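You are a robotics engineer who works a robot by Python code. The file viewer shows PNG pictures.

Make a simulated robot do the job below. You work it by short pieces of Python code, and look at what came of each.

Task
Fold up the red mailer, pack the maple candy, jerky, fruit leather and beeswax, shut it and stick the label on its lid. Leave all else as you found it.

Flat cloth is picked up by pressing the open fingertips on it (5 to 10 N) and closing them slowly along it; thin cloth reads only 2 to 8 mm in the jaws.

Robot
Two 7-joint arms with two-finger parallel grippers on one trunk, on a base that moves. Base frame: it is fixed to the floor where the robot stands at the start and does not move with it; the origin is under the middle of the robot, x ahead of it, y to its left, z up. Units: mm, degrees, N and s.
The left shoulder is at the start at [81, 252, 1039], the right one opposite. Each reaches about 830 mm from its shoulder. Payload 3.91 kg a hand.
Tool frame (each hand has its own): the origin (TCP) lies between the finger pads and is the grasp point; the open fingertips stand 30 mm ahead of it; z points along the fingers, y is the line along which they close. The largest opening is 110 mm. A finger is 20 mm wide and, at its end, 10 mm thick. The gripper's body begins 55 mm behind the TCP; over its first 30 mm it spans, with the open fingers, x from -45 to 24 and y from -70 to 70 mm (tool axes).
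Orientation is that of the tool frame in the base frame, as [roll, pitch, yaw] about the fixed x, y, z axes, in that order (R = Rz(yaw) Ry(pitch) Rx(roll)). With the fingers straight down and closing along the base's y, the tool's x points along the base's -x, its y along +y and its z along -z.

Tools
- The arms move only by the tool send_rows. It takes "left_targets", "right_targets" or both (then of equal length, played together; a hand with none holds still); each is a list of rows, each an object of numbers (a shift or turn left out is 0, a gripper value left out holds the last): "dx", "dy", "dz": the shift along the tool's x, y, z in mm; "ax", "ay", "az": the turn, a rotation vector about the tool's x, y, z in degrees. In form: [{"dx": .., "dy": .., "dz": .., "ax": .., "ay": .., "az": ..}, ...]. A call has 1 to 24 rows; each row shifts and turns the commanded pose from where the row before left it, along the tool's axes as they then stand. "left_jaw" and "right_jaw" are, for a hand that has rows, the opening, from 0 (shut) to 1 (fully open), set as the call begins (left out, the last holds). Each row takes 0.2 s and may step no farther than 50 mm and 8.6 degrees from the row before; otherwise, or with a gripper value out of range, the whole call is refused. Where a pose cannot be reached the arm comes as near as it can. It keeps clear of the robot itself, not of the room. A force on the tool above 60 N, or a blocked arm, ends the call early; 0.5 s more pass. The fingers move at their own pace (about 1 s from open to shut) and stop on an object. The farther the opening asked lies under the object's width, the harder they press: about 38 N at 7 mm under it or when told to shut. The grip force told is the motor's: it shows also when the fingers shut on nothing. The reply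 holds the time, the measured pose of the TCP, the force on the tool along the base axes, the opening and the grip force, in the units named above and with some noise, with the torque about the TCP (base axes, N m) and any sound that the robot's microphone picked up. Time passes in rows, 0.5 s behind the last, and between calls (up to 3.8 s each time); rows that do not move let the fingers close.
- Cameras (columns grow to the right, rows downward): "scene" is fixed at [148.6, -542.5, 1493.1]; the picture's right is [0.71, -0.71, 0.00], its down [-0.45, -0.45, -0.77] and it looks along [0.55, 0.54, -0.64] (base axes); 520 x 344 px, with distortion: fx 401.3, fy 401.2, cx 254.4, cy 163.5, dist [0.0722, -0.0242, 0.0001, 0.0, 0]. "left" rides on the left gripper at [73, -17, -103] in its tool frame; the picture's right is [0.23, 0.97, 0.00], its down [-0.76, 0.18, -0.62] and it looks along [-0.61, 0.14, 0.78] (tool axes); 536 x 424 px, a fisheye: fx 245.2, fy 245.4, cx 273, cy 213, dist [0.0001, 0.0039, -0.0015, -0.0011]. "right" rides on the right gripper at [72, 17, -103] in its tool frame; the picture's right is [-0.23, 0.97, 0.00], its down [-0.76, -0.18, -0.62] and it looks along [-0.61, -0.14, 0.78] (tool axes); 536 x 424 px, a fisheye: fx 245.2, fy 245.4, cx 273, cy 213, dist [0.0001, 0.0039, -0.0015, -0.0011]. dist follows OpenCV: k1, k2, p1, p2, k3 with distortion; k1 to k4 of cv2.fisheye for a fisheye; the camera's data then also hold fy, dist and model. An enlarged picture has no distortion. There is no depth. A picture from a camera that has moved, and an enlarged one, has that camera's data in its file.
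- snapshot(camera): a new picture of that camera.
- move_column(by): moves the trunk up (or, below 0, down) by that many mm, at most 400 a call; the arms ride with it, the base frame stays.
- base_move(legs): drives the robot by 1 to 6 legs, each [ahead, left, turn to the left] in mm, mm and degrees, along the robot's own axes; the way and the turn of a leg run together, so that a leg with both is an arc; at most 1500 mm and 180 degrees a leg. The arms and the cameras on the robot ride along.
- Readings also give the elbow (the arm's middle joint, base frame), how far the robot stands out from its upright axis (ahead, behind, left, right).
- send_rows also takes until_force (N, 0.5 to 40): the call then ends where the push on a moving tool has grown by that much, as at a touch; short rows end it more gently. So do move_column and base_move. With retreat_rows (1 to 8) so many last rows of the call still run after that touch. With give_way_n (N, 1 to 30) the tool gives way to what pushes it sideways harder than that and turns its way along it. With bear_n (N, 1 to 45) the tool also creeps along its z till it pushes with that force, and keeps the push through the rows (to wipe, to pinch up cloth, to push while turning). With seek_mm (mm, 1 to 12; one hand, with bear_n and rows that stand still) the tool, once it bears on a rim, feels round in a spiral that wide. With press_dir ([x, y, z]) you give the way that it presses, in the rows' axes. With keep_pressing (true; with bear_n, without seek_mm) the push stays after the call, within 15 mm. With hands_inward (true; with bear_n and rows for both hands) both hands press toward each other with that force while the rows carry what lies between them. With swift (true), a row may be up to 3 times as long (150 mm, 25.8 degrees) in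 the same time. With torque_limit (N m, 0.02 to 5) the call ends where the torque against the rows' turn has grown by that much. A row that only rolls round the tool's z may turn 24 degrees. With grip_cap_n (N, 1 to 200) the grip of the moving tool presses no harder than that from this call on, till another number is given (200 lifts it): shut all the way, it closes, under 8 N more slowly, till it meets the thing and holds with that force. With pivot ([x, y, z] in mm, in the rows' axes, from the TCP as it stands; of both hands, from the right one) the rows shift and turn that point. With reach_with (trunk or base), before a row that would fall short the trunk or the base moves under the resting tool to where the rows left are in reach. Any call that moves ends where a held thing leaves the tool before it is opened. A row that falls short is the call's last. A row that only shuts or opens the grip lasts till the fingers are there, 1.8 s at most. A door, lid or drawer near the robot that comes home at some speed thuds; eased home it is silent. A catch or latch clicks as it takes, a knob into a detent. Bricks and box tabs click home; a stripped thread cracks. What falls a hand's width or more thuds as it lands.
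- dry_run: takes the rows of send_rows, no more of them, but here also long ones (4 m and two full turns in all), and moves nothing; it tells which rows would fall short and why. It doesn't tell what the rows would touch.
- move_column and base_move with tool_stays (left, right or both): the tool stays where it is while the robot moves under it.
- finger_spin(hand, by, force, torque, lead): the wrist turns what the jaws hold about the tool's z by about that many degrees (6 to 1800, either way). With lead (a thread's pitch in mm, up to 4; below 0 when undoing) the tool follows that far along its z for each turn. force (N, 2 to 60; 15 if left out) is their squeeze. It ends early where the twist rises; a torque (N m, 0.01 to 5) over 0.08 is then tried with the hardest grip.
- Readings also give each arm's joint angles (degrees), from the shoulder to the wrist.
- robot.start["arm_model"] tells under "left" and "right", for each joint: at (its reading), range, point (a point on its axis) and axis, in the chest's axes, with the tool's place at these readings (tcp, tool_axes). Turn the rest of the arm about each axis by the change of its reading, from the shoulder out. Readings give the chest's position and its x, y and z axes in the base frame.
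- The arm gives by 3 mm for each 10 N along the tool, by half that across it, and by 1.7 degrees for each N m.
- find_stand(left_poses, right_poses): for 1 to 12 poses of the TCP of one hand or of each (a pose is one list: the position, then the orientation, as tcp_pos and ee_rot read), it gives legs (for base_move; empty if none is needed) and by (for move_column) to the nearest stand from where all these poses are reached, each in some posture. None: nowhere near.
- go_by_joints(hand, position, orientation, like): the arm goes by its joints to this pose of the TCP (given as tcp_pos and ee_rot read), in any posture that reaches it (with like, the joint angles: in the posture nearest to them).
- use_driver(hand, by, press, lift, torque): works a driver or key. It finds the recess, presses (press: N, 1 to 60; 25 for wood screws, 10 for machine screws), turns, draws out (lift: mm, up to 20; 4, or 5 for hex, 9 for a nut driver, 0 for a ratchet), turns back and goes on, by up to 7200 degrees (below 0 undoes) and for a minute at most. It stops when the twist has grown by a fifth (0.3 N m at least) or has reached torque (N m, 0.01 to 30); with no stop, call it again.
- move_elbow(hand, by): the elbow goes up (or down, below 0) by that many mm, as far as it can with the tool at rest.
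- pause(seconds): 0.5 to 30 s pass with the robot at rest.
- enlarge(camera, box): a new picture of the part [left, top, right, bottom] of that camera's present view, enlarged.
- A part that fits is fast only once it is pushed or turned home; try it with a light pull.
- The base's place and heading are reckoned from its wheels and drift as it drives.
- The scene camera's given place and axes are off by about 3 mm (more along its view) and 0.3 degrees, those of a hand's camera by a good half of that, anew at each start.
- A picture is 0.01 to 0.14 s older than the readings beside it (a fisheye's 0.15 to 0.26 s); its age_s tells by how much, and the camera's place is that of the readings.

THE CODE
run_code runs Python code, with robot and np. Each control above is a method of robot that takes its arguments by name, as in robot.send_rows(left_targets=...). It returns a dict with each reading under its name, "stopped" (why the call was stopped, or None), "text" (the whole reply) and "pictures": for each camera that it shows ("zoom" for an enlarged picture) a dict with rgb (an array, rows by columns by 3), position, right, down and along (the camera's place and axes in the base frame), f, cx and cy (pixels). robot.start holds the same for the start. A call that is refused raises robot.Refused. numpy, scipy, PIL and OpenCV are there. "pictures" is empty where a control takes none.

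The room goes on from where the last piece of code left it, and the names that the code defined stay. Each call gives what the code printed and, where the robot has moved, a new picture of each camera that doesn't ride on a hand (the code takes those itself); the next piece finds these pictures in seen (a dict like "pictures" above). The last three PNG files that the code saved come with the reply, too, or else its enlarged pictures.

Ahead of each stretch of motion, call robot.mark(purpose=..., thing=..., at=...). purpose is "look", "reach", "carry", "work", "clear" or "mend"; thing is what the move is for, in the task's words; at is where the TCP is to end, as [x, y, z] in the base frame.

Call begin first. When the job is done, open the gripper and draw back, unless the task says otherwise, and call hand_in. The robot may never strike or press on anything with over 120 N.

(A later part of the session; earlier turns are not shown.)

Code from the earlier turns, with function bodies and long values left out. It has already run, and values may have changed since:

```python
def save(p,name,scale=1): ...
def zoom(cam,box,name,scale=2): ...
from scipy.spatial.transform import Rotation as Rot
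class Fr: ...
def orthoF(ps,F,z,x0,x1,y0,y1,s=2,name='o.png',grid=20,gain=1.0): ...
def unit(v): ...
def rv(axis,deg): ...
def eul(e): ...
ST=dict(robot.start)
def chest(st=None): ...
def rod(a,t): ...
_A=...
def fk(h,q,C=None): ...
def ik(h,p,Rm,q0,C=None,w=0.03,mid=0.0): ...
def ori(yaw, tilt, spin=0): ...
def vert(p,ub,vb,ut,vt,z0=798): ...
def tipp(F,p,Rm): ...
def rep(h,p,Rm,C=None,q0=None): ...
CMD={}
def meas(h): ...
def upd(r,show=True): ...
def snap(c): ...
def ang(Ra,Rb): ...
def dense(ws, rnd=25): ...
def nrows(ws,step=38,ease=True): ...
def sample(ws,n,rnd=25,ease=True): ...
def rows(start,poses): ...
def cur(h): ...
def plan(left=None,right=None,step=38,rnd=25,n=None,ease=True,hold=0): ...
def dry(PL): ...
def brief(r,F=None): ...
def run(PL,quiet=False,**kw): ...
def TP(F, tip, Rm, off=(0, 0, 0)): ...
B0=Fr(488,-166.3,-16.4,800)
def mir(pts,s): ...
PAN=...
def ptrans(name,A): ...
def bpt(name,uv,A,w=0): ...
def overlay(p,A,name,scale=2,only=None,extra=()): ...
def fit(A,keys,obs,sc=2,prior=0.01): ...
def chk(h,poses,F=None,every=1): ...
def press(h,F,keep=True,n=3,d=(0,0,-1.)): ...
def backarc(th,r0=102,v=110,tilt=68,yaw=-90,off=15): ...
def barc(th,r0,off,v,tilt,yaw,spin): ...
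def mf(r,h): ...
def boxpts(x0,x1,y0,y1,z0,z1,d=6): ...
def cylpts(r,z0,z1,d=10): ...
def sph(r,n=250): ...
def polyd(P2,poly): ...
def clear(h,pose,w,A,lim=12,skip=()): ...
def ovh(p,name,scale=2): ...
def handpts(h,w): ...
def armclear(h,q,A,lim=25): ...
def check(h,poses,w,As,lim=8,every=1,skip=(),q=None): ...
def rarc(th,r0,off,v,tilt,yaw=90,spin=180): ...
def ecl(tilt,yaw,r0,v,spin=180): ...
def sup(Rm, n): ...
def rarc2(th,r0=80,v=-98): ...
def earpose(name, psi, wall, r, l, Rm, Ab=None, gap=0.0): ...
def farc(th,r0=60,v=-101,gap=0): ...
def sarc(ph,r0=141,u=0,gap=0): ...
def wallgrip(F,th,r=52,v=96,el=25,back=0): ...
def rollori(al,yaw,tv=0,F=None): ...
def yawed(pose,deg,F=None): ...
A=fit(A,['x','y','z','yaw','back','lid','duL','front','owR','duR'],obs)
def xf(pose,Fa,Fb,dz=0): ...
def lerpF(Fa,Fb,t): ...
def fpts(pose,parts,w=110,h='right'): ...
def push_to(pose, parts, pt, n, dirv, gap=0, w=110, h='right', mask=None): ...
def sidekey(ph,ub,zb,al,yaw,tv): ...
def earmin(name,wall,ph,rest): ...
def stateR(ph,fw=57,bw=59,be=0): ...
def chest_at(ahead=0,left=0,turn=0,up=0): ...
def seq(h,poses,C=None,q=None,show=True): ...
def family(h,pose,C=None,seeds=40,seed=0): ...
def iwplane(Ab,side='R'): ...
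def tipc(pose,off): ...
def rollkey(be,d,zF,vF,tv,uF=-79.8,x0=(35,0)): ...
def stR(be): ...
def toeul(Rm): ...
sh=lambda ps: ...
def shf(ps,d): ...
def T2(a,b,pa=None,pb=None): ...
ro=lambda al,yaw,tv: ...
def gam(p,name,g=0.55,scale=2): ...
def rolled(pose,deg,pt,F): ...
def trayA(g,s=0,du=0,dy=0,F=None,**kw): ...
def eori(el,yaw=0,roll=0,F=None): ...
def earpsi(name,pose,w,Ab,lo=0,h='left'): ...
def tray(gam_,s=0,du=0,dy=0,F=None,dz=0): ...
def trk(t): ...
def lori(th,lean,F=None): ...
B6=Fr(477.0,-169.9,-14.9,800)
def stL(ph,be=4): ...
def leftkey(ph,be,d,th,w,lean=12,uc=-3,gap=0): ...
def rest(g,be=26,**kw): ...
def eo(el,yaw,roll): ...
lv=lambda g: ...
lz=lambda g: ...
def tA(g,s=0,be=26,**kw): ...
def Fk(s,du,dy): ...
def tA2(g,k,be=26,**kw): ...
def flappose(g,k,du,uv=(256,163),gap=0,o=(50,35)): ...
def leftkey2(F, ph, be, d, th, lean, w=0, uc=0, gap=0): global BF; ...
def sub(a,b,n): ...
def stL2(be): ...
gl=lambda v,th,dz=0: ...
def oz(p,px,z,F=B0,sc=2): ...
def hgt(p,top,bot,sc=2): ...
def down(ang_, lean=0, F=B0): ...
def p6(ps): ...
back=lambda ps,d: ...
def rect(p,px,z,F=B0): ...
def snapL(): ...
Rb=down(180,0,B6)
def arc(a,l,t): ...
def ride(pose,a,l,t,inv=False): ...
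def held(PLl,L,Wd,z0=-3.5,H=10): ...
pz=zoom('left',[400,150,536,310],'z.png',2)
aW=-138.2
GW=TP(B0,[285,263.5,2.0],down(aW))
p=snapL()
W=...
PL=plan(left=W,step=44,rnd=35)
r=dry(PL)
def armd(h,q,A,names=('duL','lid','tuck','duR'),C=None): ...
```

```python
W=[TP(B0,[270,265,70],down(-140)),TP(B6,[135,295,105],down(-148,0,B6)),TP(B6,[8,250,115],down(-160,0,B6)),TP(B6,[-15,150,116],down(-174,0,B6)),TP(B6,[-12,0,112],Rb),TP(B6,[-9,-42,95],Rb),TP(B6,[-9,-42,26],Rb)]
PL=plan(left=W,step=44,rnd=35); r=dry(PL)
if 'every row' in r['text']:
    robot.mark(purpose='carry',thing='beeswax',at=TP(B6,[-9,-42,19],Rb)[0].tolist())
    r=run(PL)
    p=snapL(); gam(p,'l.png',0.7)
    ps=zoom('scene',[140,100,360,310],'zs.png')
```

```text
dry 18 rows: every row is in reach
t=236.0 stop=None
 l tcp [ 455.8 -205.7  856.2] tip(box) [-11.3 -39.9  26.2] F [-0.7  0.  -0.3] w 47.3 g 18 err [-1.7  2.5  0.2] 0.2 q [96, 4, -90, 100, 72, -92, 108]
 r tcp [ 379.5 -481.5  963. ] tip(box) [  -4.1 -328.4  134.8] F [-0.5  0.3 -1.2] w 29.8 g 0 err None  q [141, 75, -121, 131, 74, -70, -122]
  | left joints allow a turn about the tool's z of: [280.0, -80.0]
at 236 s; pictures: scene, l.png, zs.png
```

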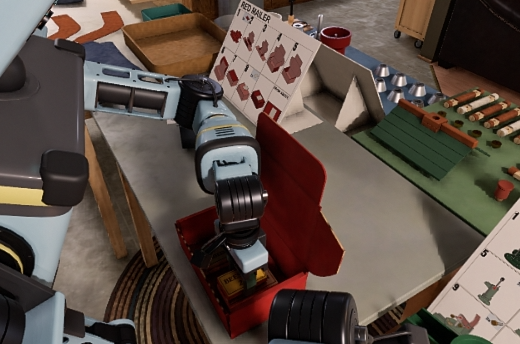

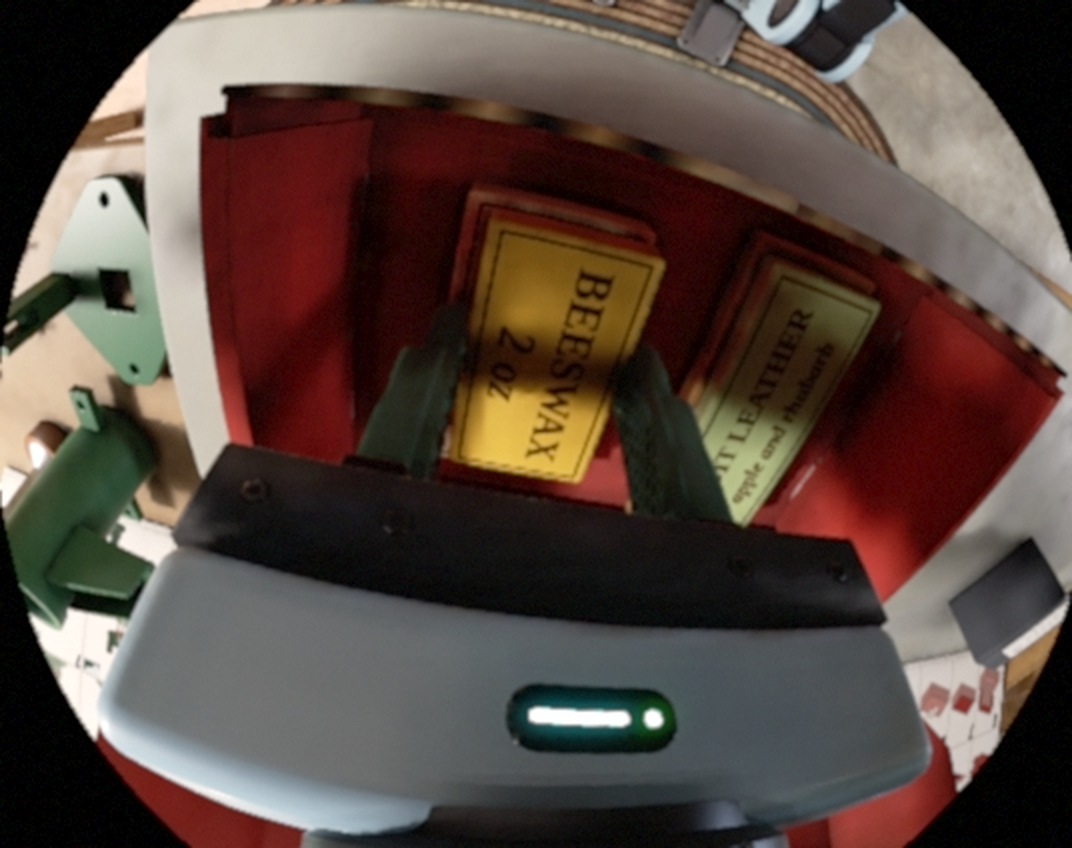

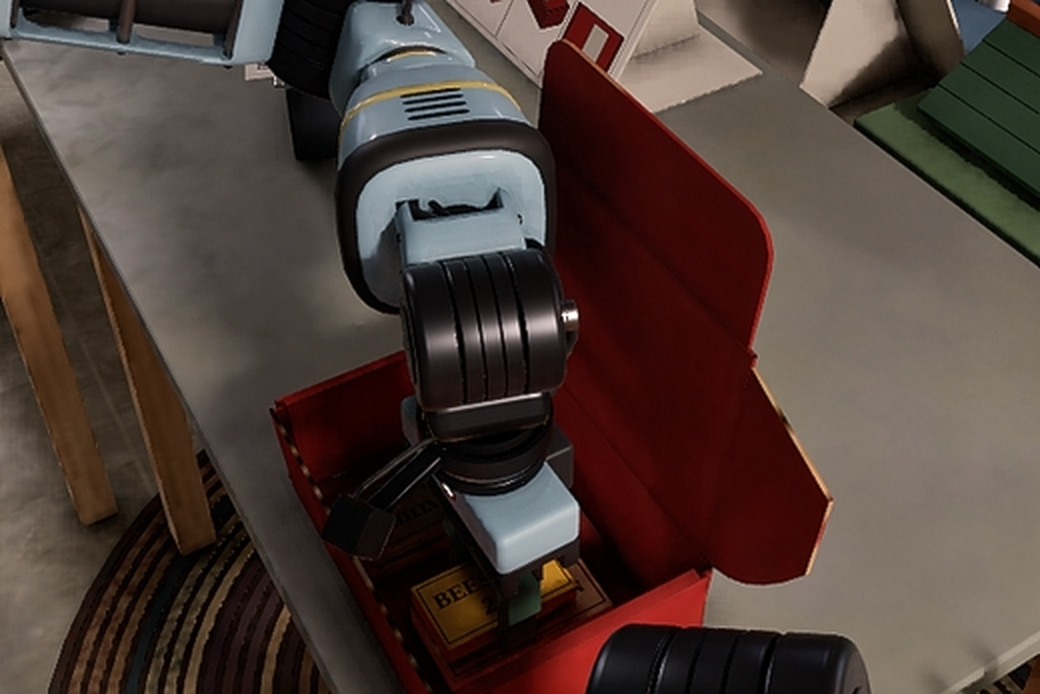

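```python
r=run({'left':[TP(B6,[-7,-43,22],Rb),TP(B6,[-6,-43.5,18.3],Rb)]},until_force=3)
for n in PAN: print(n,PAN[n][0],PAN[n][1],np.round(PAN[n][2],1).tolist())
```

```text
t=237.1 stop=stopped in row 2 (left hand): the force on the tool changed by as much as was asked; the commanded pose now lies on the row's line, as far along as the tool got
 l tcp [ 458.5 -210.4  850.4] tip(box) [ -7.5 -43.8  20.4] F [0.1 0.3 0.6] w 47.3 g 18 err [-1.5 -0.   2.1] 0.1 q [96, 4, -90, 98, 71, -91, 107]
 r tcp [ 379.4 -481.5  962.7] tip(box) [  -4.2 -328.5  134.5] F [0.2 1.1 0.2] w 29.8 g 0 err None  q [141, 75, -121, 131, 74, -70, -122]
  | left joints allow a turn about the tool's z of: [280.0, -80.0]
  | stopped in row 2 (left hand): the force on the tool changed by as much as was asked; the commanded pose now lies on the row's line, as far along as the tool got
base None None [[-77, -119], [-77, 119], [77, 119], [77, -119]]
front base ((-77, 0), (0, 1)) [[-77.0, -115.5], [-77.0, 115.5], [-155.0, 115.5], [-155.0, -115.5]]
back base ((77, 0), (0, -1)) [[77.0, -115.5], [77.0, 115.5], [155.0, 115.5], [155.0, -115.5]]
lid back ((155, 0), (0, -1)) [[155.0, -107.5], [155.0, 107.5], [304.0, 107.5], [304.0, -107.5]]
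tuck lid ((304, 0), (0, -1)) [[304, 103], [358, 103], [371, 97], [378, 80], [378, -80], [371, -97], [358, -103], [304, -103]]
feL front ((0, 115.5), (1, 0)) [[-79.0, 115.5], [-79.0, 182.0], [-83.0, 187.0], [-137.0, 187.0], [-149.0, 163.0], [-152.0, 115.5]]
beL back ((0, 115.5), (1, 0)) [[79.0, 115.5], [79.0, 182.0], [83.0, 187.0], [137.0, 187.0], [149.0, 163.0], [152.0, 115.5]]
duL lid ((0, 107.5), (1, 0)) [[157.0, 107.5], [159.0, 122.0], [170.0, 143.0], [191.0, 163.0], [218.0, 178.0], [273.0, 178.0], [297.0, 107.5]]
owL base ((0, 119), (1, 0)) [[-77.0, 119.0], [-77.0, 197.5], [77.0, 197.5], [77.0, 119.0]]
spL owL ((0, 197.5), (1, 0)) [[-73.0, 197.5], [-73.0, 203.5], [73.0, 203.5], [73.0, 197.5]]
iwL spL ((0, 203.5), (1, 0)) [[-73.0, 203.5], [-70.5, 280.0], [70.5, 280.0], [73.0, 203.5]]
feR front ((0, -115.5), (-1, 0)) [[-79.0, -115.5], [-79.0, -182.0], [-83.0, -187.0], [-137.0, -187.0], [-149.0, -163.0], [-152.0, -115.5]]
beR back ((0, -115.5), (-1, 0)) [[79.0, -115.5], [79.0, -182.0], [83.0, -187.0], [137.0, -187.0], [149.0, -163.0], [152.0, -115.5]]
duR lid ((0, -107.5), (-1, 0)) [[157.0, -107.5], [159.0, -122.0], [170.0, -143.0], [191.0, -163.0], [218.0, -178.0], [273.0, -178.0], [297.0, -107.5]]
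owR base ((0, -119), (-1, 0)) [[-77.0, -119.0], [-77.0, -197.5], [77.0, -197.5], [77.0, -119.0]]
spR owR ((0, -197.5), (-1, 0)) [[-73.0, -197.5], [-73.0, -203.5], [73.0, -203.5], [73.0, -197.5]]
iwR spR ((0, -203.5), (-1, 0)) [[-73.0, -203.5], [-70.5, -280.0], [70.5, -280.0], [73.0, -203.5]]
at 237 s; pictures: scene
```

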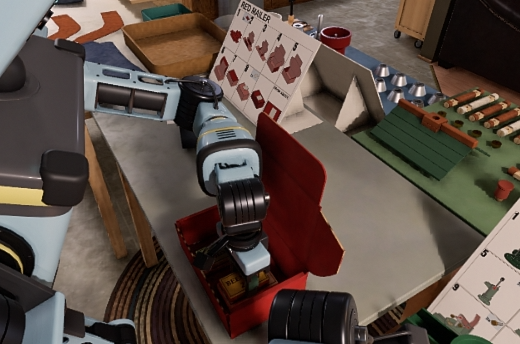

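```python
def PP(name,uv,zdir,xdir,A,w=-1.25):
    # pose with fingertip centre at blank point uv of a panel; zdir/xdir in the flat blank's axes
    Rp,_=ptrans(name,A); Rbx=Rot.from_euler('xyz',[A.get('roll',0),-A.get('pitch',0),A['yaw']],degrees=True).as_matrix()
    z=unit(np.array(zdir,float)); x=unit(np.array(xdir,float)); Rm=Rbx@Rp@np.c_[x,np.cross(z,x),z]
    return (bpt(name,uv,A,w)-30*Rm[:,2],Rm)
def FP(sg,A,al=45,opt=1,s0=93,d0=46,out=0):
    c,s=np.cos(np.radians(al)),np.sin(np.radians(al))
    return PP('duL' if sg>0 else 'duR',(155+s0+out*c,sg*(107.5+d0+out*s)),(-c,-sg*s,0),(opt*s,-opt*sg*c,0),A)
def KP(A,v=25,d=38,al=0,opt=1,out=0):
    c,s=np.cos(np.radians(al)),np.sin(np.radians(al))
    return PP('tuck',(304+d+out*c,v+out*s),(-c,-s,0),(-opt*s,opt*c,0),A)
def AA(A,**k): B=dict(A); B.update(k); return B
def stance(u,v,hd,up=0):
    x,y,h0=ST['robot x, y, heading']; d=rv([0,0,1],-h0)@(B6.w([u,v,0])-np.array([x,y,800.])); return (d[0],d[1],hd-h0,up)
A=AA(A,tuck=0,duR=3,duL=15)
SC=stance(-510,10,-15); print(np.round(SC,1)); C1=chest_at(*SC)
for h,sg in (('left',1),('right',-1)):
  for al in (45,30):
    for opt in (1,-1):
        print(h,al,opt)
        P_=[FP(sg,AA(A,duL=b,duR=b,lid=l),al,opt) for b,l in ((5,-1),(35,-3),(65,-3),(97,-3),(95,25),(93,50))]
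        fam=family(h,P_[0],C=C1,seeds=14)
        fam=[f for f in fam if f[2]>8 and f[1][0]>0]
        for f in fam[::max(1,len(fam)//2)][:3]:
            q=np.array(f[1],float); out=[]; worst=0
            for i in range(len(P_)):
                for (pp,Rm) in (sample([P_[i-1],P_[i]],4,0,False) if i else [P_[0]]):
                    q,e,ea=ik(h,pp,Rm,q,C=C1,mid=2.0); worst=max(worst,e+3*ea)
                out.append(q.round(0).astype(int).tolist())
            print('   ',out[0],out[3],out[5],'err %.0f'%worst)
print(_A['left'][5],_A['right'][5])
```

```text
[-121.3 -121.8   12.4    0. ]
left 45 1
    [82, 26, -30, 76, -94, 96, -49] [119, 27, -94, 112, -125, 89, 93] [125, -4, -147, 123, -164, 115, 157] err 26
    [94, 37, -57, 76, -74, 80, -50] [120, 27, -95, 112, -125, 88, 94] [125, -4, -147, 123, -164, 115, 157] err 26
    [113, 41, -91, 76, 129, -65, 122] [149, 28, -147, 111, 164, 11, 172] [26, 16, -47, 122, 116, 57, 67] err 160
left 45 -1
    [82, 27, -31, 76, 87, -95, -48] [112, 28, -87, 112, 51, -94, 89] [58, 31, -81, 122, -53, -87, 86] err 0
    [89, 34, -48, 76, 100, -85, -49] [113, 28, -88, 112, 51, -93, 90] [58, 31, -81, 122, -53, -87, 86] err 0
left 30 1
    [95, 29, -50, 74, -91, 95, -44] [123, 26, -95, 102, -106, 85, 84] [129, 3, -144, 129, -164, 104, 153] err 0
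    [102, 33, -66, 74, -80, 87, -45] [124, 26, -96, 102, -105, 85, 84] [129, 3, -144, 129, -164, 104, 153] err 0
    [118, 36, -93, 74, -61, 73, -49] [124, 26, -96, 102, -105, 85, 84] [129, 3, -144, 129, -164, 104, 153] err 0
left 30 -1
    [92, 27, -45, 74, 85, -98, -44] [120, 26, -92, 102, 72, -88, 83] [80, 31, -95, 129, -23, -100, 94] err 0
    [98, 31, -58, 74, 95, -91, -44] [120, 26, -92, 102, 72, -88, 83] [80, 31, -95, 129, -23, -100, 94] err 0
    [113, 36, -84, 74, -68, 77, 133] [142, 21, -119, 102, 88, -66, 87] [82, 31, -96, 129, -22, -101, 95] err 134
right 45 1
    [87, 34, -43, 75, -82, 88, -51] [118, 30, -94, 114, -126, 89, 92] [125, -2, -147, 124, -164, 115, 157] err 33
    [93, 37, -55, 75, -74, 82, -52] [119, 30, -94, 114, -126, 88, 92] [125, -2, -147, 124, -164, 115, 157] err 33
    [114, 42, -93, 75, 131, -66, 119] [149, 29, -147, 110, 164, 9, 172] [24, 17, -44, 124, 118, 54, 66] err 161
right 45 -1
    [82, 27, -29, 75, 87, -97, -50] [111, 30, -86, 114, 50, -94, 88] [58, 33, -80, 124, -52, -86, 87] err 0
    [91, 36, -51, 75, 103, -84, -51] [112, 30, -87, 114, 51, -93, 88] [58, 33, -81, 124, -52, -86, 87] err 0
right 30 1
    [94, 30, -49, 74, -91, 97, -46] [123, 29, -95, 103, -106, 85, 82] [131, 3, -147, 131, -164, 103, 156] err 3
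    [102, 35, -65, 74, -80, 88, -46] [123, 29, -95, 103, -106, 85, 82] [131, 3, -147, 131, -164, 103, 156] err 3
    [117, 37, -92, 74, -62, 75, -51] [123, 28, -95, 103, -106, 85, 82] [131, 3, -147, 131, -164, 103, 156] err 3
right 30 -1
    [92, 29, -45, 74, 86, -98, -46] [120, 29, -91, 103, 72, -88, 82] [78, 35, -93, 131, -24, -98, 93] err 0
    [104, 35, -68, 74, -78, 86, 133] [151, 25, -147, 99, -10, 17, 172] [81, 35, -96, 131, -23, -99, 95] err 155
[[ -66.  170.]
 [ -23.  147.]
 [-147.  147.]
 [   2.  144.]
 [-164.  164.]
 [-115.  115.]
 [-172.  172.]] [[ -66.  170.]
 [ -23.  147.]
 [-147.  147.]
 [   2.  144.]
 [-164.  164.]
 [-115.  115.]
 [-172.  172.]]
at 237 s; pictures: none, as the robot has not moved
```

```python
ps=zoom('scene',[360,170,520,344],'zs.png')
pr=snap('right'); save(pr,'r.png',2)
pq=snap('scene')
for z in (800,900,1000,1100): print(z,oz(pq,(855,618),z,B6),oz(pq,(1040,400),z,B6),oz(pq,(1039,687),z,B6))
print(B6.l([150.2,23.2,800]))
```

```text
800 [ 266.5 -245.9    0. ] [ 683.1 -153.3    0. ] [ 351.5 -366.5    0. ]
900 [ 196.1 -274.5  100. ] [ 552.5 -195.3  100. ] [ 268.8 -377.8  100. ]
1000 [ 125.6 -303.2  200. ] [ 422.  -237.3  200. ] [ 186.1 -389.   200. ]
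1100 [  55.2 -331.8  300. ] [ 291.5 -279.3  300. ] [ 103.5 -400.3  300. ]
[-365.46404508  102.57622411    0.        ]
at 237 s; pictures: zs.png, r.png
```

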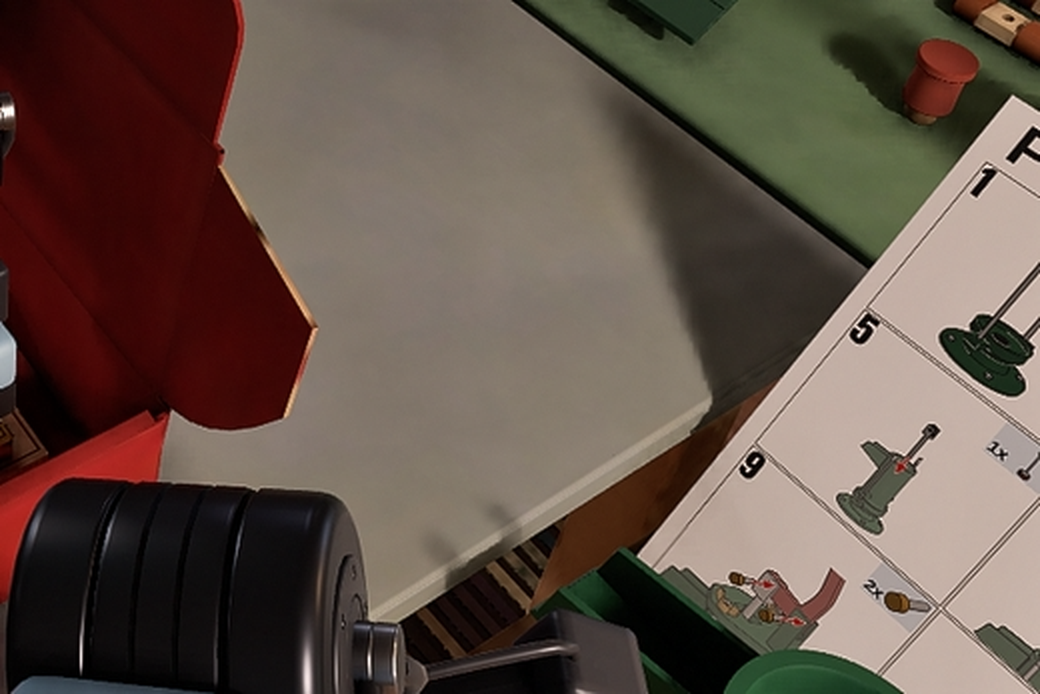

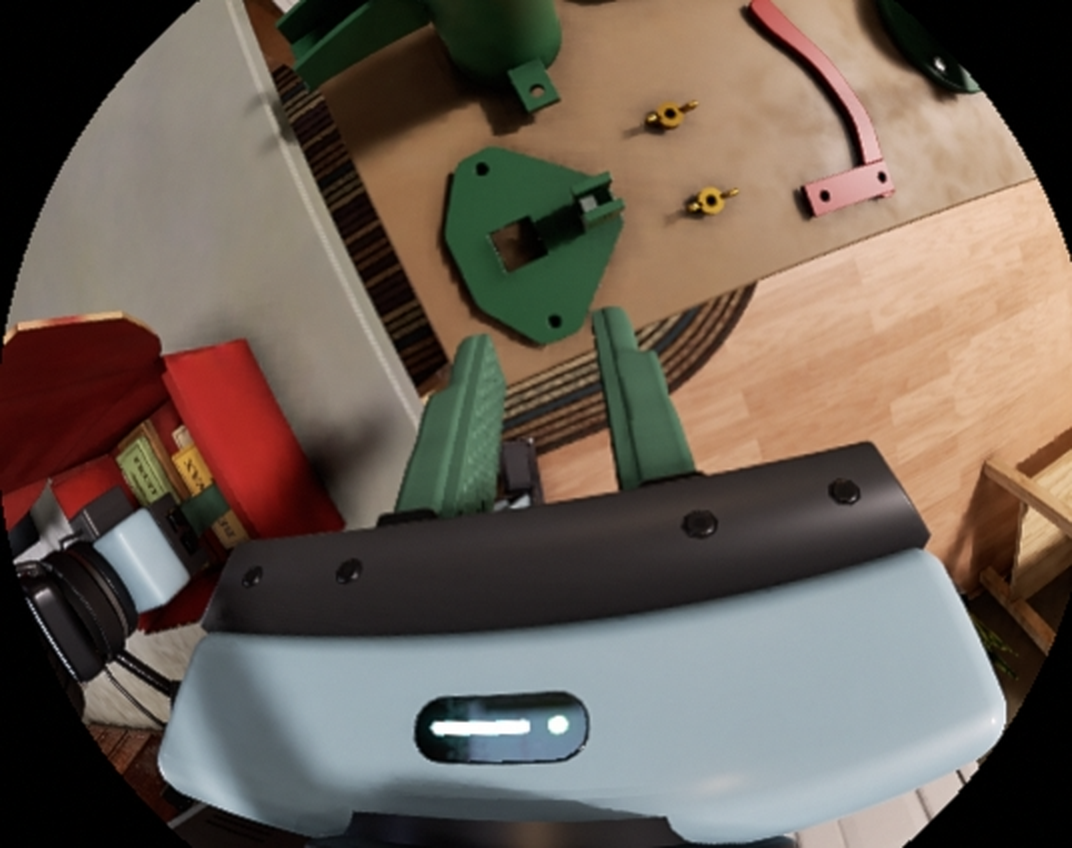

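```python
SC=stance(-508,18,-15); d=rv([0,0,1],-SC[2]/2)@np.array([SC[0],SC[1],0.]); LEG=[float(d[0]),float(d[1]),float(SC[2])]; print(np.round(LEG,1))
W=[TP(B6,[-8,-42,105],Rb),TP(B6,[-12,-10,190],down(150,0,B6)),TP(B6,[-15,10,240],down(125,0,B6))]
PL=plan(left=W,step=40,rnd=30); print(len(PL['left']))
check('left',PL['left'],66,A,lim=20,every=1); r=dry(PL)
for f in (.3,.6,1):
    pe=ride(W[-1],SC[0]*f,SC[1]*f,SC[2]*f); pr_=ride(meas('right'),SC[0]*f,SC[1]*f,SC[2]*f)
    print(f,tipc(pe,[0,0,0]).round(0),clear('left',pe,66,A,lim=25),tipc(pr_,[0,0,0]).round(0),clear('right',pr_,30,A,lim=25))
```

```text
[-132.7  -99.8   12.4]
10
l 0 [ -8. -43.  44.] q [103, 4, -93, 100, 77, -88, 109]  fin--iwR 19
l 1 [ -8. -42.  84.] q [110, 4, -93, 102, 84, -87, 110]  
l 2 [ -9. -38. 115.] q [116, 5, -94, 103, 90, -86, 107]  
l 3 [-10. -29. 138.] q [120, 6, -94, 105, 94, -86, 100]  
l 4 [-11. -21. 161.] q [123, 7, -93, 107, 97, -86, 92]  
l 5 [-12. -13. 183.] q [126, 9, -92, 108, 100, -87, 84]  
l 6 [-13.  -5. 201.] q [128, 10, -91, 109, 103, -87, 75]  
l 7 [-14.   1. 218.] q [130, 11, -90, 110, 105, -88, 67]  
l 8 [-15.   7. 234.] q [132, 12, -88, 110, 107, -89, 59]  
l 9 [-15.  10. 240.] q [133, 13, -88, 110, 108, -89, 55]  
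dry 10 rows: every row is in reach
0.3 [-53.   8. 240.] [] [ -20. -330.  134.] []
0.6 [-92.   5. 240.] [] [ -37. -329.  134.] []
1 [-146.    3.  240.] [] [ -63. -326.  134.] []
at 237 s; pictures: scene
```

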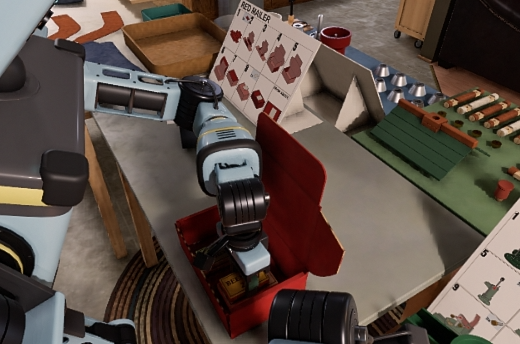

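```python
robot.mark(purpose='clear',thing='beeswax',at=W[-1][0].tolist())
r=run({'left':[cur('left')]*2+PL['left']},quiet=True,left_jaw=63/110,grip_cap_n=200); brief(r,B6)
robot.mark(purpose='reach',thing='red mailer lid flaps',at=KP(A,v=70,d=42,al=45)[0].tolist())
r=robot.base_move(legs=[LEG]); upd(r,False); CMD['left']=None; CMD['right']=None; brief(r,B6); print(r['robot x, y, heading'])
pl=snapL(); gam(pl,'l.png',0.7)
ps=zoom('scene',[160,100,370,350-6],'zs.png'); overlay(ps,A,'zs.png',only=('lid','tuck','duL','duR','back','front','spL','spR'))
pr=snap('right'); save(pr,'r.png',2)
```

```text
t=240.4 stop=None
 l tcp [ 466.  -154.  1070.3] tip(box) [-14.7  12.4 240.3] F [ 0.6  0.6 -1.2] w 63.1 g 0 err [0.9 2.4 0.3] 0.3 q [122, 12, -78, 111, 102, -99, 58]
 r tcp [ 379.6 -481.3  962.9] tip(box) [  -4.1 -328.2  134.7] F [ 0.   0.2 -0.5] w 29.8 g 0 err None  q [141, 75, -121, 130, 74, -70, -122]
  | left joints allow a turn about the tool's z of: [230.0, -140.0]
t=242.3 stop=None
 l tcp [ 335.1 -127.  1070.4] tip(box) [-148.2    4.8  240.4] F [ 0.3  0.8 -0.7] w 63.1 g 0 err None  q [122, 12, -78, 111, 101, -99, 58]
 r tcp [ 321.2 -463.9  961.9] tip(box) [ -64.8 -324.2  133.7] F [-0.3 -0.4  0.3] w 29.8 g 0 err None  q [141, 75, -121, 130, 74, -70, -122]
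[-10.4, -25.4, -15.0]
at 242 s; pictures: scene, l.png, zs.png, r.png
```

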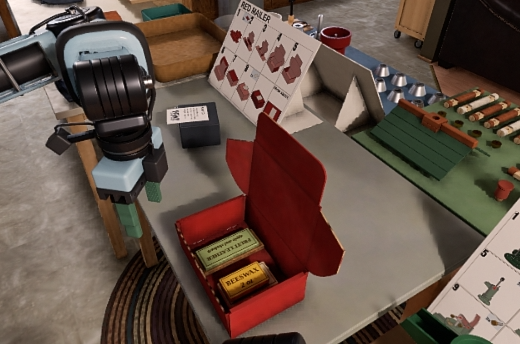

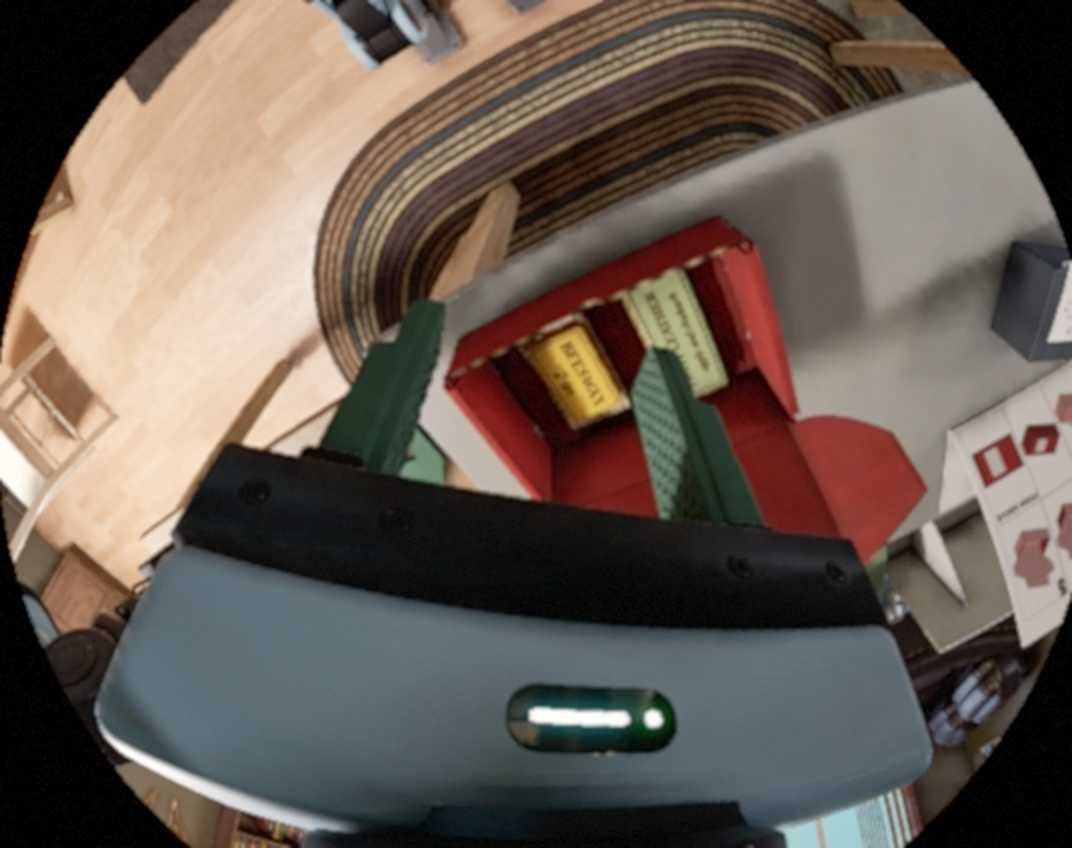

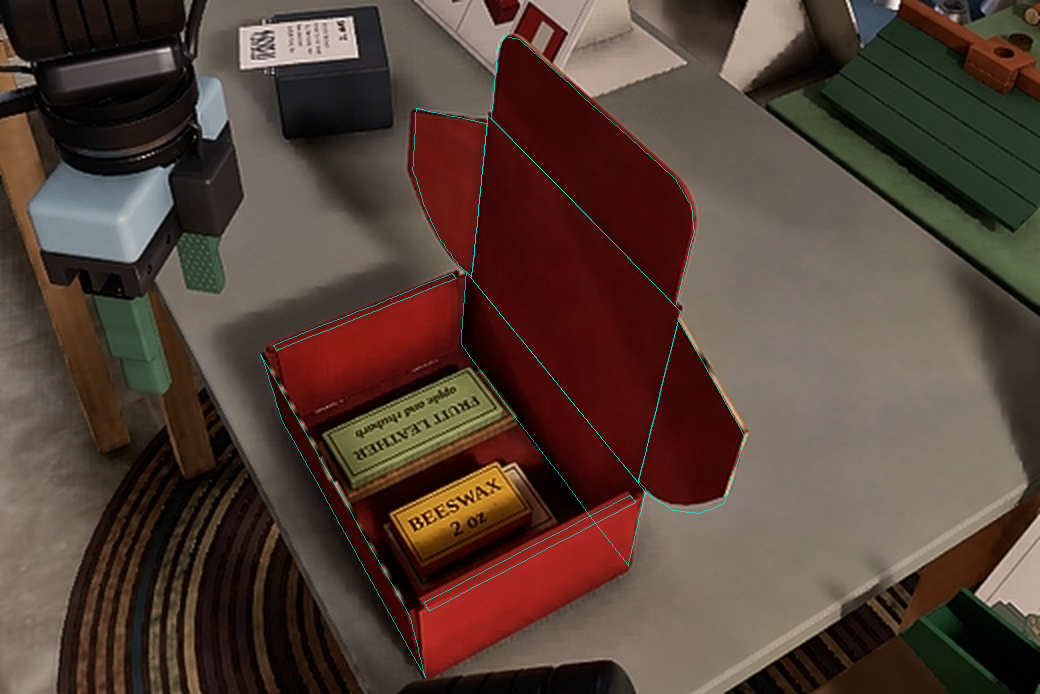

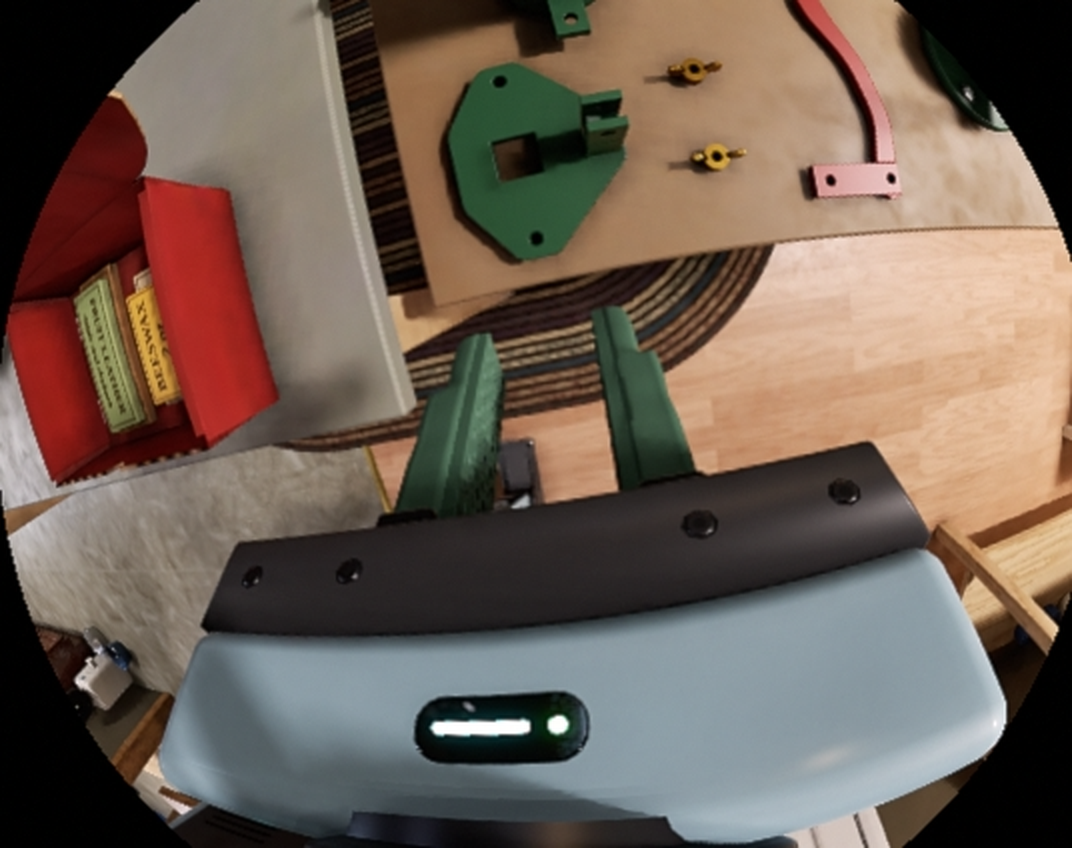

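```python
ON=('lid','tuck','duL','duR','back','front','owL','owR')
def gm(p,g=0.65):
    q=dict(p); q['rgb']=(255*(p['rgb']/255.)**g).astype(np.uint8); return q
zl=robot.enlarge(camera='left',box=[210,90,480,310])['pictures']['zoom']; overlay(gm(zl),A,'zl.png',only=ON)
zr=robot.enlarge(camera='right',box=[0,35,170,255])['pictures']['zoom']; overlay(gm(zr),A,'zr.png',only=ON)
zs=robot.enlarge(camera='scene',box=[215,105,355,285])['pictures']['zoom']; overlay(gm(zs),A,'zs.png',only=ON)
print({k:zl[k] for k in zl if k!='rgb'})
```

```text
{'position': array([ 281.8,  -74.3, 1172.8]), 'right': array([ 0.6973,  0.7168, -0.0034]), 'down': array([ 0.5607, -0.5425,  0.6256]), 'along': array([ 0.4465, -0.4382, -0.7802]), 'f': 341.2, 'cx': 98.0, 'cy': 300.6, 'age_s': 0.222}
at 242 s; pictures: zl.png, zr.png, zs.png
```

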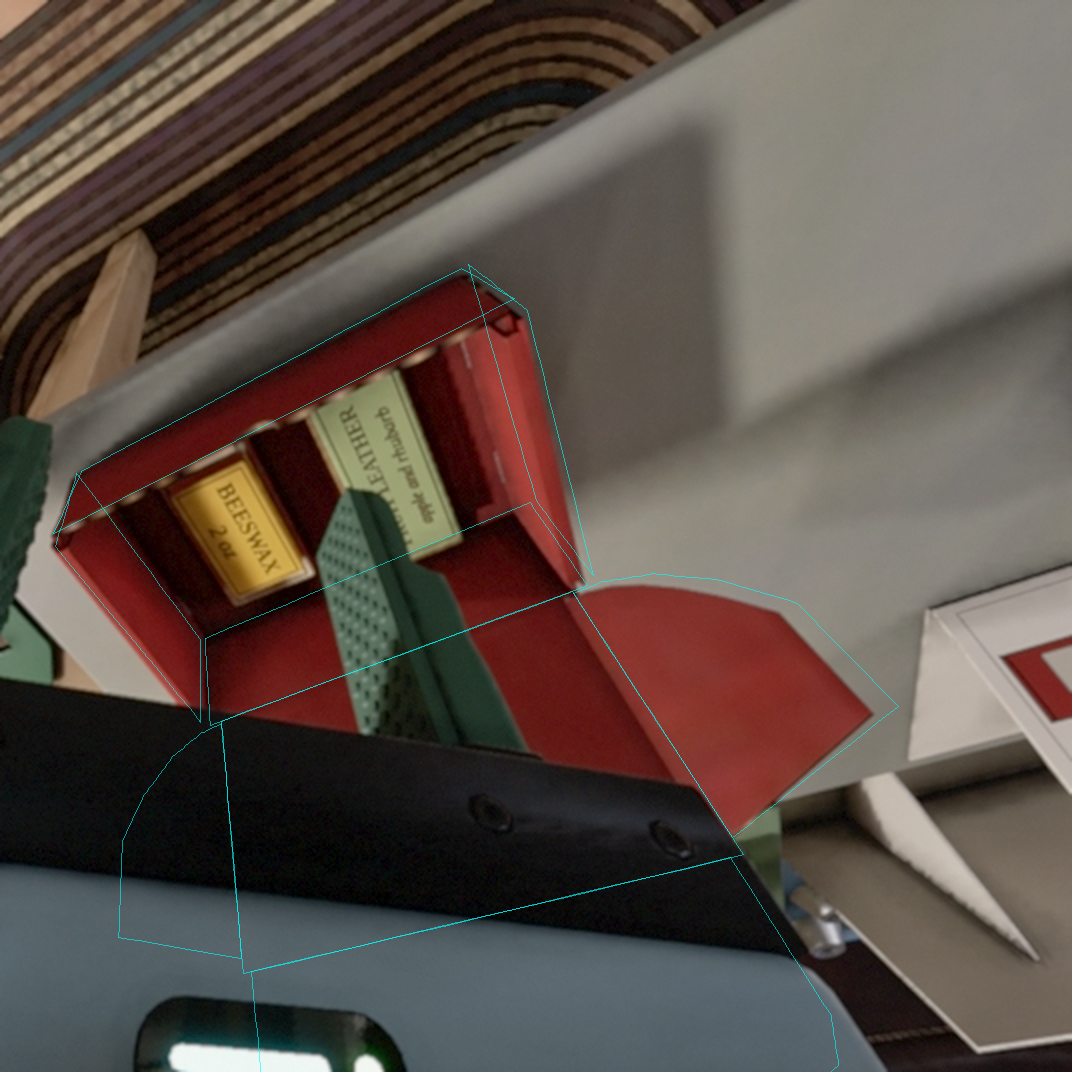

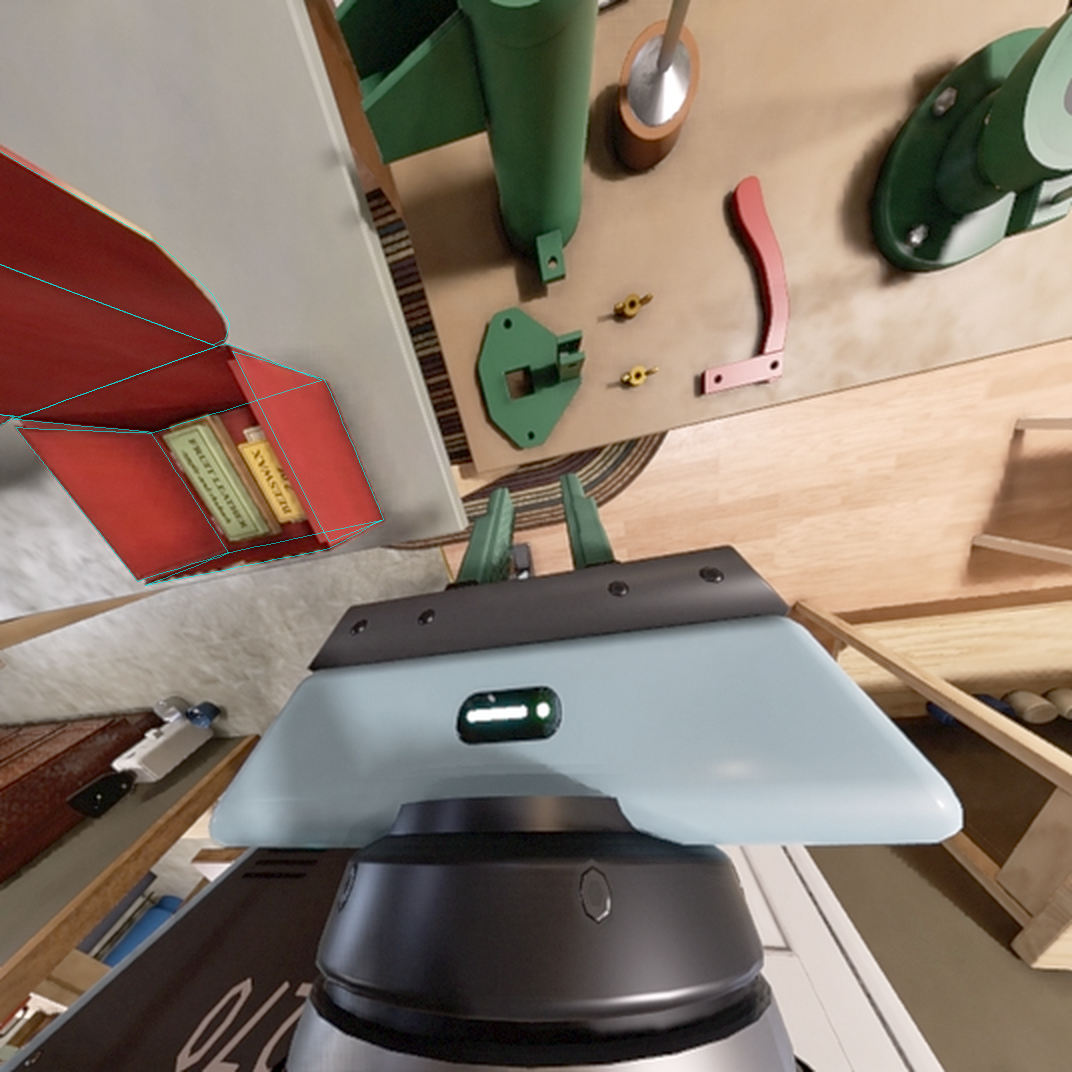

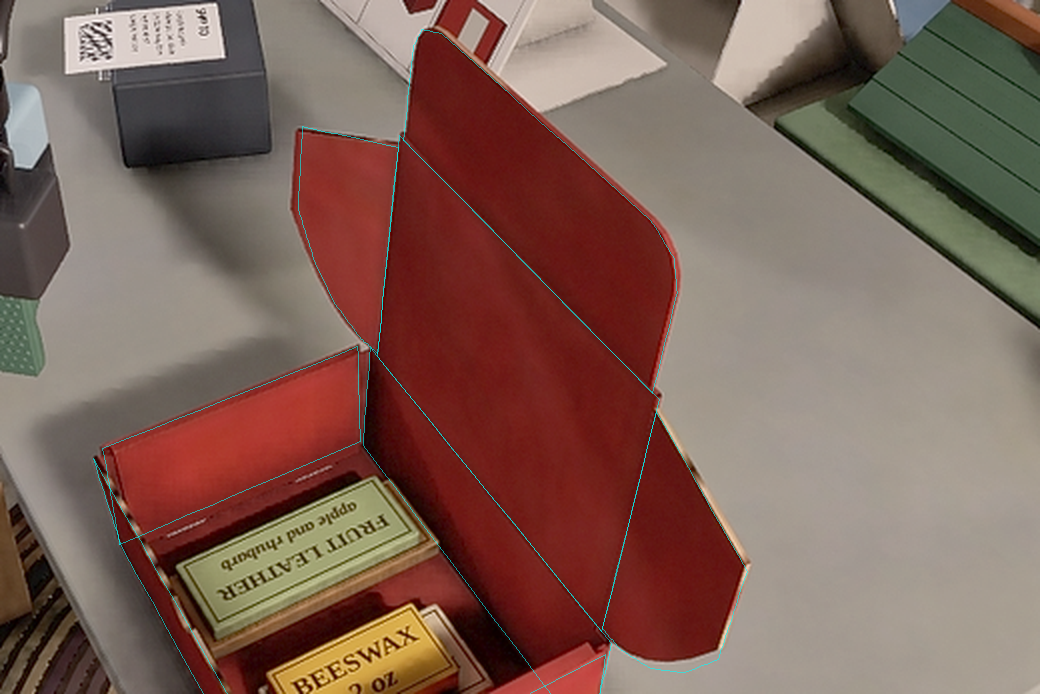

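```python
A=AA(A,duL=17)
LK=lambda A,out=0:KP(A,v=70,d=42,al=45,out=out)
RF=lambda A,out=0:FP(-1,A,45,-1,out=out)
LF=lambda A,out=0:FP(1,A,45,-1,out=out)
def off(ps,d): return (ps[0]+B6.R@np.array(d,float),ps[1])
WL=[off(LK(A,72),[-45,0,0]),LK(A,65),LK(A,40)]
WR=[off(RF(A,75),[-40,0,0]),RF(A,65),RF(A,42)]
PL=plan(left=WL,right=WR,step=38,rnd=22); print(len(PL['left']))
check('left',PL['left'],44,A,lim=25,every=2); check('right',PL['right'],44,A,lim=25,every=2); r=dry(PL)
```

```text
18
l 0 [-139.   10.  244.] q [127, 15, -83, 111, 104, -93, 53]  
l 2 [-107.   26.  254.] q [129, 22, -84, 111, 104, -87, 40]  
l 4 [-76.  43. 265.] q [126, 28, -82, 109, 103, -84, 27]  
l 6 [-45.  59. 277.] q [123, 33, -78, 106, 104, -81, 12]  
l 8 [-15.  76. 289.] q [119, 35, -74, 100, 107, -80, -2]  
l 10 [ 15.  93. 301.] q [116, 37, -70, 93, 110, -81, -17]  
l 12 [ 45. 110. 313.] q [113, 36, -65, 83, 115, -83, -33]  
l 14 [ 80. 119. 319.] q [113, 31, -63, 70, 117, -87, -45]  
l 16 [107. 104. 305.] q [113, 26, -64, 61, 115, -87, -49]  tip+-tuck 24; tip--tuck 24
l 17 [106.  98. 298.] q [112, 26, -64, 62, 114, -87, -49]  tip+-tuck 21; tip--tuck 21
r 0 [ -61. -320.  137.] q [128, 75, -107, 128, 76, -74, -120]  
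r 2 [ -47. -306.  147.] q [118, 70, -93, 120, 85, -80, -113]  
r 4 [ -33. -290.  158.] q [115, 66, -86, 112, 93, -83, -105]  
r 6 [ -18. -275.  170.] q [114, 62, -84, 104, 101, -85, -97]  
r 8 [  -3. -259.  182.] q [113, 58, -81, 97, 108, -85, -89]  
r 10 [  13. -243.  195.] q [111, 56, -79, 91, 113, -85, -80]  
r 12 [  30. -227.  208.] q [109, 53, -75, 85, 118, -84, -70]  
r 14 [  48. -211.  222.] q [105, 51, -70, 81, 121, -82, -59]  
r 16 [  92. -193.  212.] q [104, 43, -67, 69, 118, -84, -59]  
r 17 [  93. -183.  203.] q [102, 42, -66, 70, 117, -83, -59]  tip+-duR 22; tip--duR 22
dry 18 rows: every row is in reach
at 242 s; pictures: scene
```

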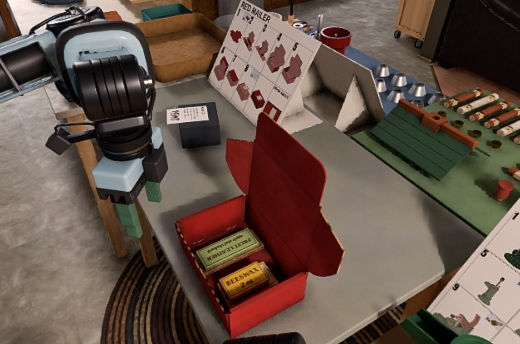

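```python
gs=[0,15,30,45,60,75,90,105,120,128]
As=[AA(A,tuck=g) for g in gs]
q=check('left',[LK(a) for a in As],3,As,lim=14,skip=('tuck',),q=[112,26,-64,62,114,-87,-49])
A2=AA(A,tuck=58)
st=[(17,3,-1,85.4),(40,32,-3,85.4),(60,55,-3,85.4),(80,78,-3,85.4),(98,98,-3,85.4),(97,97,10,87),(96,96,22,88),(94,94,35,89),(93,93,47,90)]
As=[AA(A2,duL=a,duR=b,lid=l,back=k) for a,b,l,k in st]
check('left',[LF(a) for a in As],3,As,lim=14,skip=('duL',),q=[100,40,-66,70,117,-83,-50])
check('right',[RF(a) for a in As],3,As,lim=14,skip=('duR',),q=[102,42,-66,70,117,-83,-59])
r=robot.dry_run(left_targets=rows(cur('left'),[PL['left'][8],PL['left'][-1]]+[LF(a) for a in As]),right_targets=rows(cur('right'),[PL['right'][8],PL['right'][-1]]+[RF(a) for a in As])); print(r['text'])
```

```text
l 0 [103.  70. 270.] q [109, 24, -64, 64, 112, -83, -47]  
l 1 [ 92.  70. 270.] q [106, 31, -63, 82, 103, -72, -47]  
l 2 [ 82.  70. 267.] q [102, 37, -62, 96, 92, -62, -46]  
l 3 [ 72.  70. 262.] q [97, 41, -62, 108, 77, -52, -45]  
l 4 [ 64.  70. 254.] q [89, 44, -61, 116, 59, -44, -43]  
l 5 [ 59.  70. 244.] q [79, 45, -57, 120, 39, -36, -44]  
l 6 [ 56.  70. 234.] q [67, 43, -52, 120, 21, -26, -48]  
l 7 [ 56.  70. 223.] q [56, 38, -46, 116, 7, -13, -56]  
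l 8 [ 59.  70. 212.] q [49, 32, -40, 108, -1, 4, -65]  
l 9 [ 62.  70. 207.] q [47, 28, -38, 102, -5, 14, -70]  
l 0 [ 80. 152. 174.] q [96, 43, -66, 88, 104, -66, -34]  
l 1 [ 67. 144. 176.] q [96, 46, -67, 105, 81, -62, 6]  
l 2 [ 57. 132. 178.] q [97, 43, -69, 114, 60, -71, 40]  
l 3 [ 51. 117. 178.] q [102, 35, -75, 116, 49, -85, 68]  
l 4 [ 50. 102. 178.] q [110, 25, -85, 111, 49, -96, 89]  
l 5 [ 24. 103. 167.] q [109, 27, -94, 123, 31, -98, 101]  
l 6 [  5. 104. 152.] q [103, 27, -101, 129, 9, -104, 105]  
l 7 [-12. 106. 132.] q [86, 28, -100, 128, -23, -105, 97]  
l 8 [-22. 106. 110.] q [69, 29, -94, 121, -50, -96, 94]  fin+-spL 13
r 0 [  91. -154.  173.] q [98, 40, -66, 72, 114, -79, -57]  
r 1 [  72. -147.  176.] q [96, 50, -66, 98, 94, -62, -13]  
r 2 [  59. -135.  177.] q [95, 49, -66, 113, 68, -66, 28]  
r 3 [  51. -118.  178.] q [99, 41, -72, 118, 51, -83, 62]  
r 4 [  50. -102.  178.] q [108, 31, -82, 114, 48, -96, 86]  
r 5 [  24. -103.  167.] q [106, 33, -91, 126, 29, -97, 98]  
r 6 [   5. -104.  152.] q [98, 33, -97, 132, 5, -102, 101]  
r 7 [ -12. -106.  132.] q [82, 35, -96, 131, -26, -100, 95]  
r 8 [ -22. -106.  110.] q [66, 35, -92, 124, -52, -92, 94]  fin--spR 13
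every row is in reach
at 242 s; pictures: scene
```

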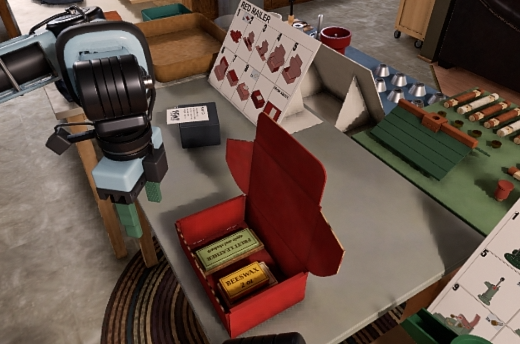

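```python
for al,v in ((30,66),(20,60),(10,50)):
    print('al',al)
    As=[AA(A,tuck=g) for g in gs]
    check('left',[KP(A,v=v,d=40,al=al,out=60)]+[KP(a,v=v,d=40,al=al) for a in As],3,[A]+As,lim=20,skip=('tuck',),q=[112,26,-64,62,114,-87,-49],every=2)
    r=robot.dry_run(left_targets=rows(cur('left'),[PL['left'][8],KP(A,v=v,d=40,al=al,out=60)]+[KP(a,v=v,d=40,al=al) for a in As+As[::-1][1:6]])); print(r['text'])
```

```text
al 30
l 0 [108.  96. 320.] q [122, 18, -72, 53, 111, -96, -48]  
l 2 [ 92.  66. 268.] q [116, 27, -74, 80, 99, -77, -39]  
l 4 [ 73.  66. 260.] q [109, 38, -73, 110, 66, -62, -26]  
l 6 [ 61.  66. 244.] q [91, 42, -72, 125, 18, -55, -18]  
l 8 [ 58.  66. 223.] q [68, 39, -67, 120, -37, -40, -9]  
l 10 [ 63.  66. 208.] q [66, 36, -72, 104, -91, -42, 26]  body-owL 13; body-spL 9; body-iwL 11; wrist-front 11; wrist-feL 10; wrist-owL 6; wrist-spL 10; wrist-iwL 15
every row is in reach
al 20
l 0 [108.  81. 324.] q [127, 10, -77, 44, 108, -101, -49]  
l 2 [ 92.  60. 268.] q [122, 22, -80, 77, 97, -82, -36]  
l 4 [ 73.  60. 260.] q [116, 33, -81, 109, 62, -70, -17]  
l 6 [ 61.  60. 244.] q [102, 36, -83, 126, 13, -70, -6]  
l 8 [ 58.  60. 223.] q [82, 36, -86, 120, -40, -63, 1]  
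l 10 [ 63.  60. 208.] q [74, 31, -85, 103, -79, -61, 19]  body-owL 15; body-spL 12; body-iwL 14; wrist-front 0; wrist-feL 0; wrist-owL 0; wrist-spL 0; wrist-iwL 0
every row is in reach
al 10
l 0 [109.  60. 327.] q [131, -1, -82, 31, 103, -106, -53]  
l 2 [ 92.  50. 268.] q [126, 15, -85, 72, 96, -87, -33]  
l 4 [ 73.  50. 260.] q [123, 26, -87, 106, 62, -77, -10]  
l 6 [ 61.  50. 244.] q [112, 28, -94, 123, 15, -84, 5]  
l 8 [ 58.  50. 223.] q [91, 27, -96, 117, -37, -83, 4]  
l 10 [ 63.  50. 208.] q [76, 24, -90, 99, -74, -75, 14]  body-spL 19; body-iwL 19; wrist-front 0; wrist-feL 1; wrist-owL 0; wrist-spL 2; wrist-iwL 1
every row is in reach
at 242 s; pictures: scene
```

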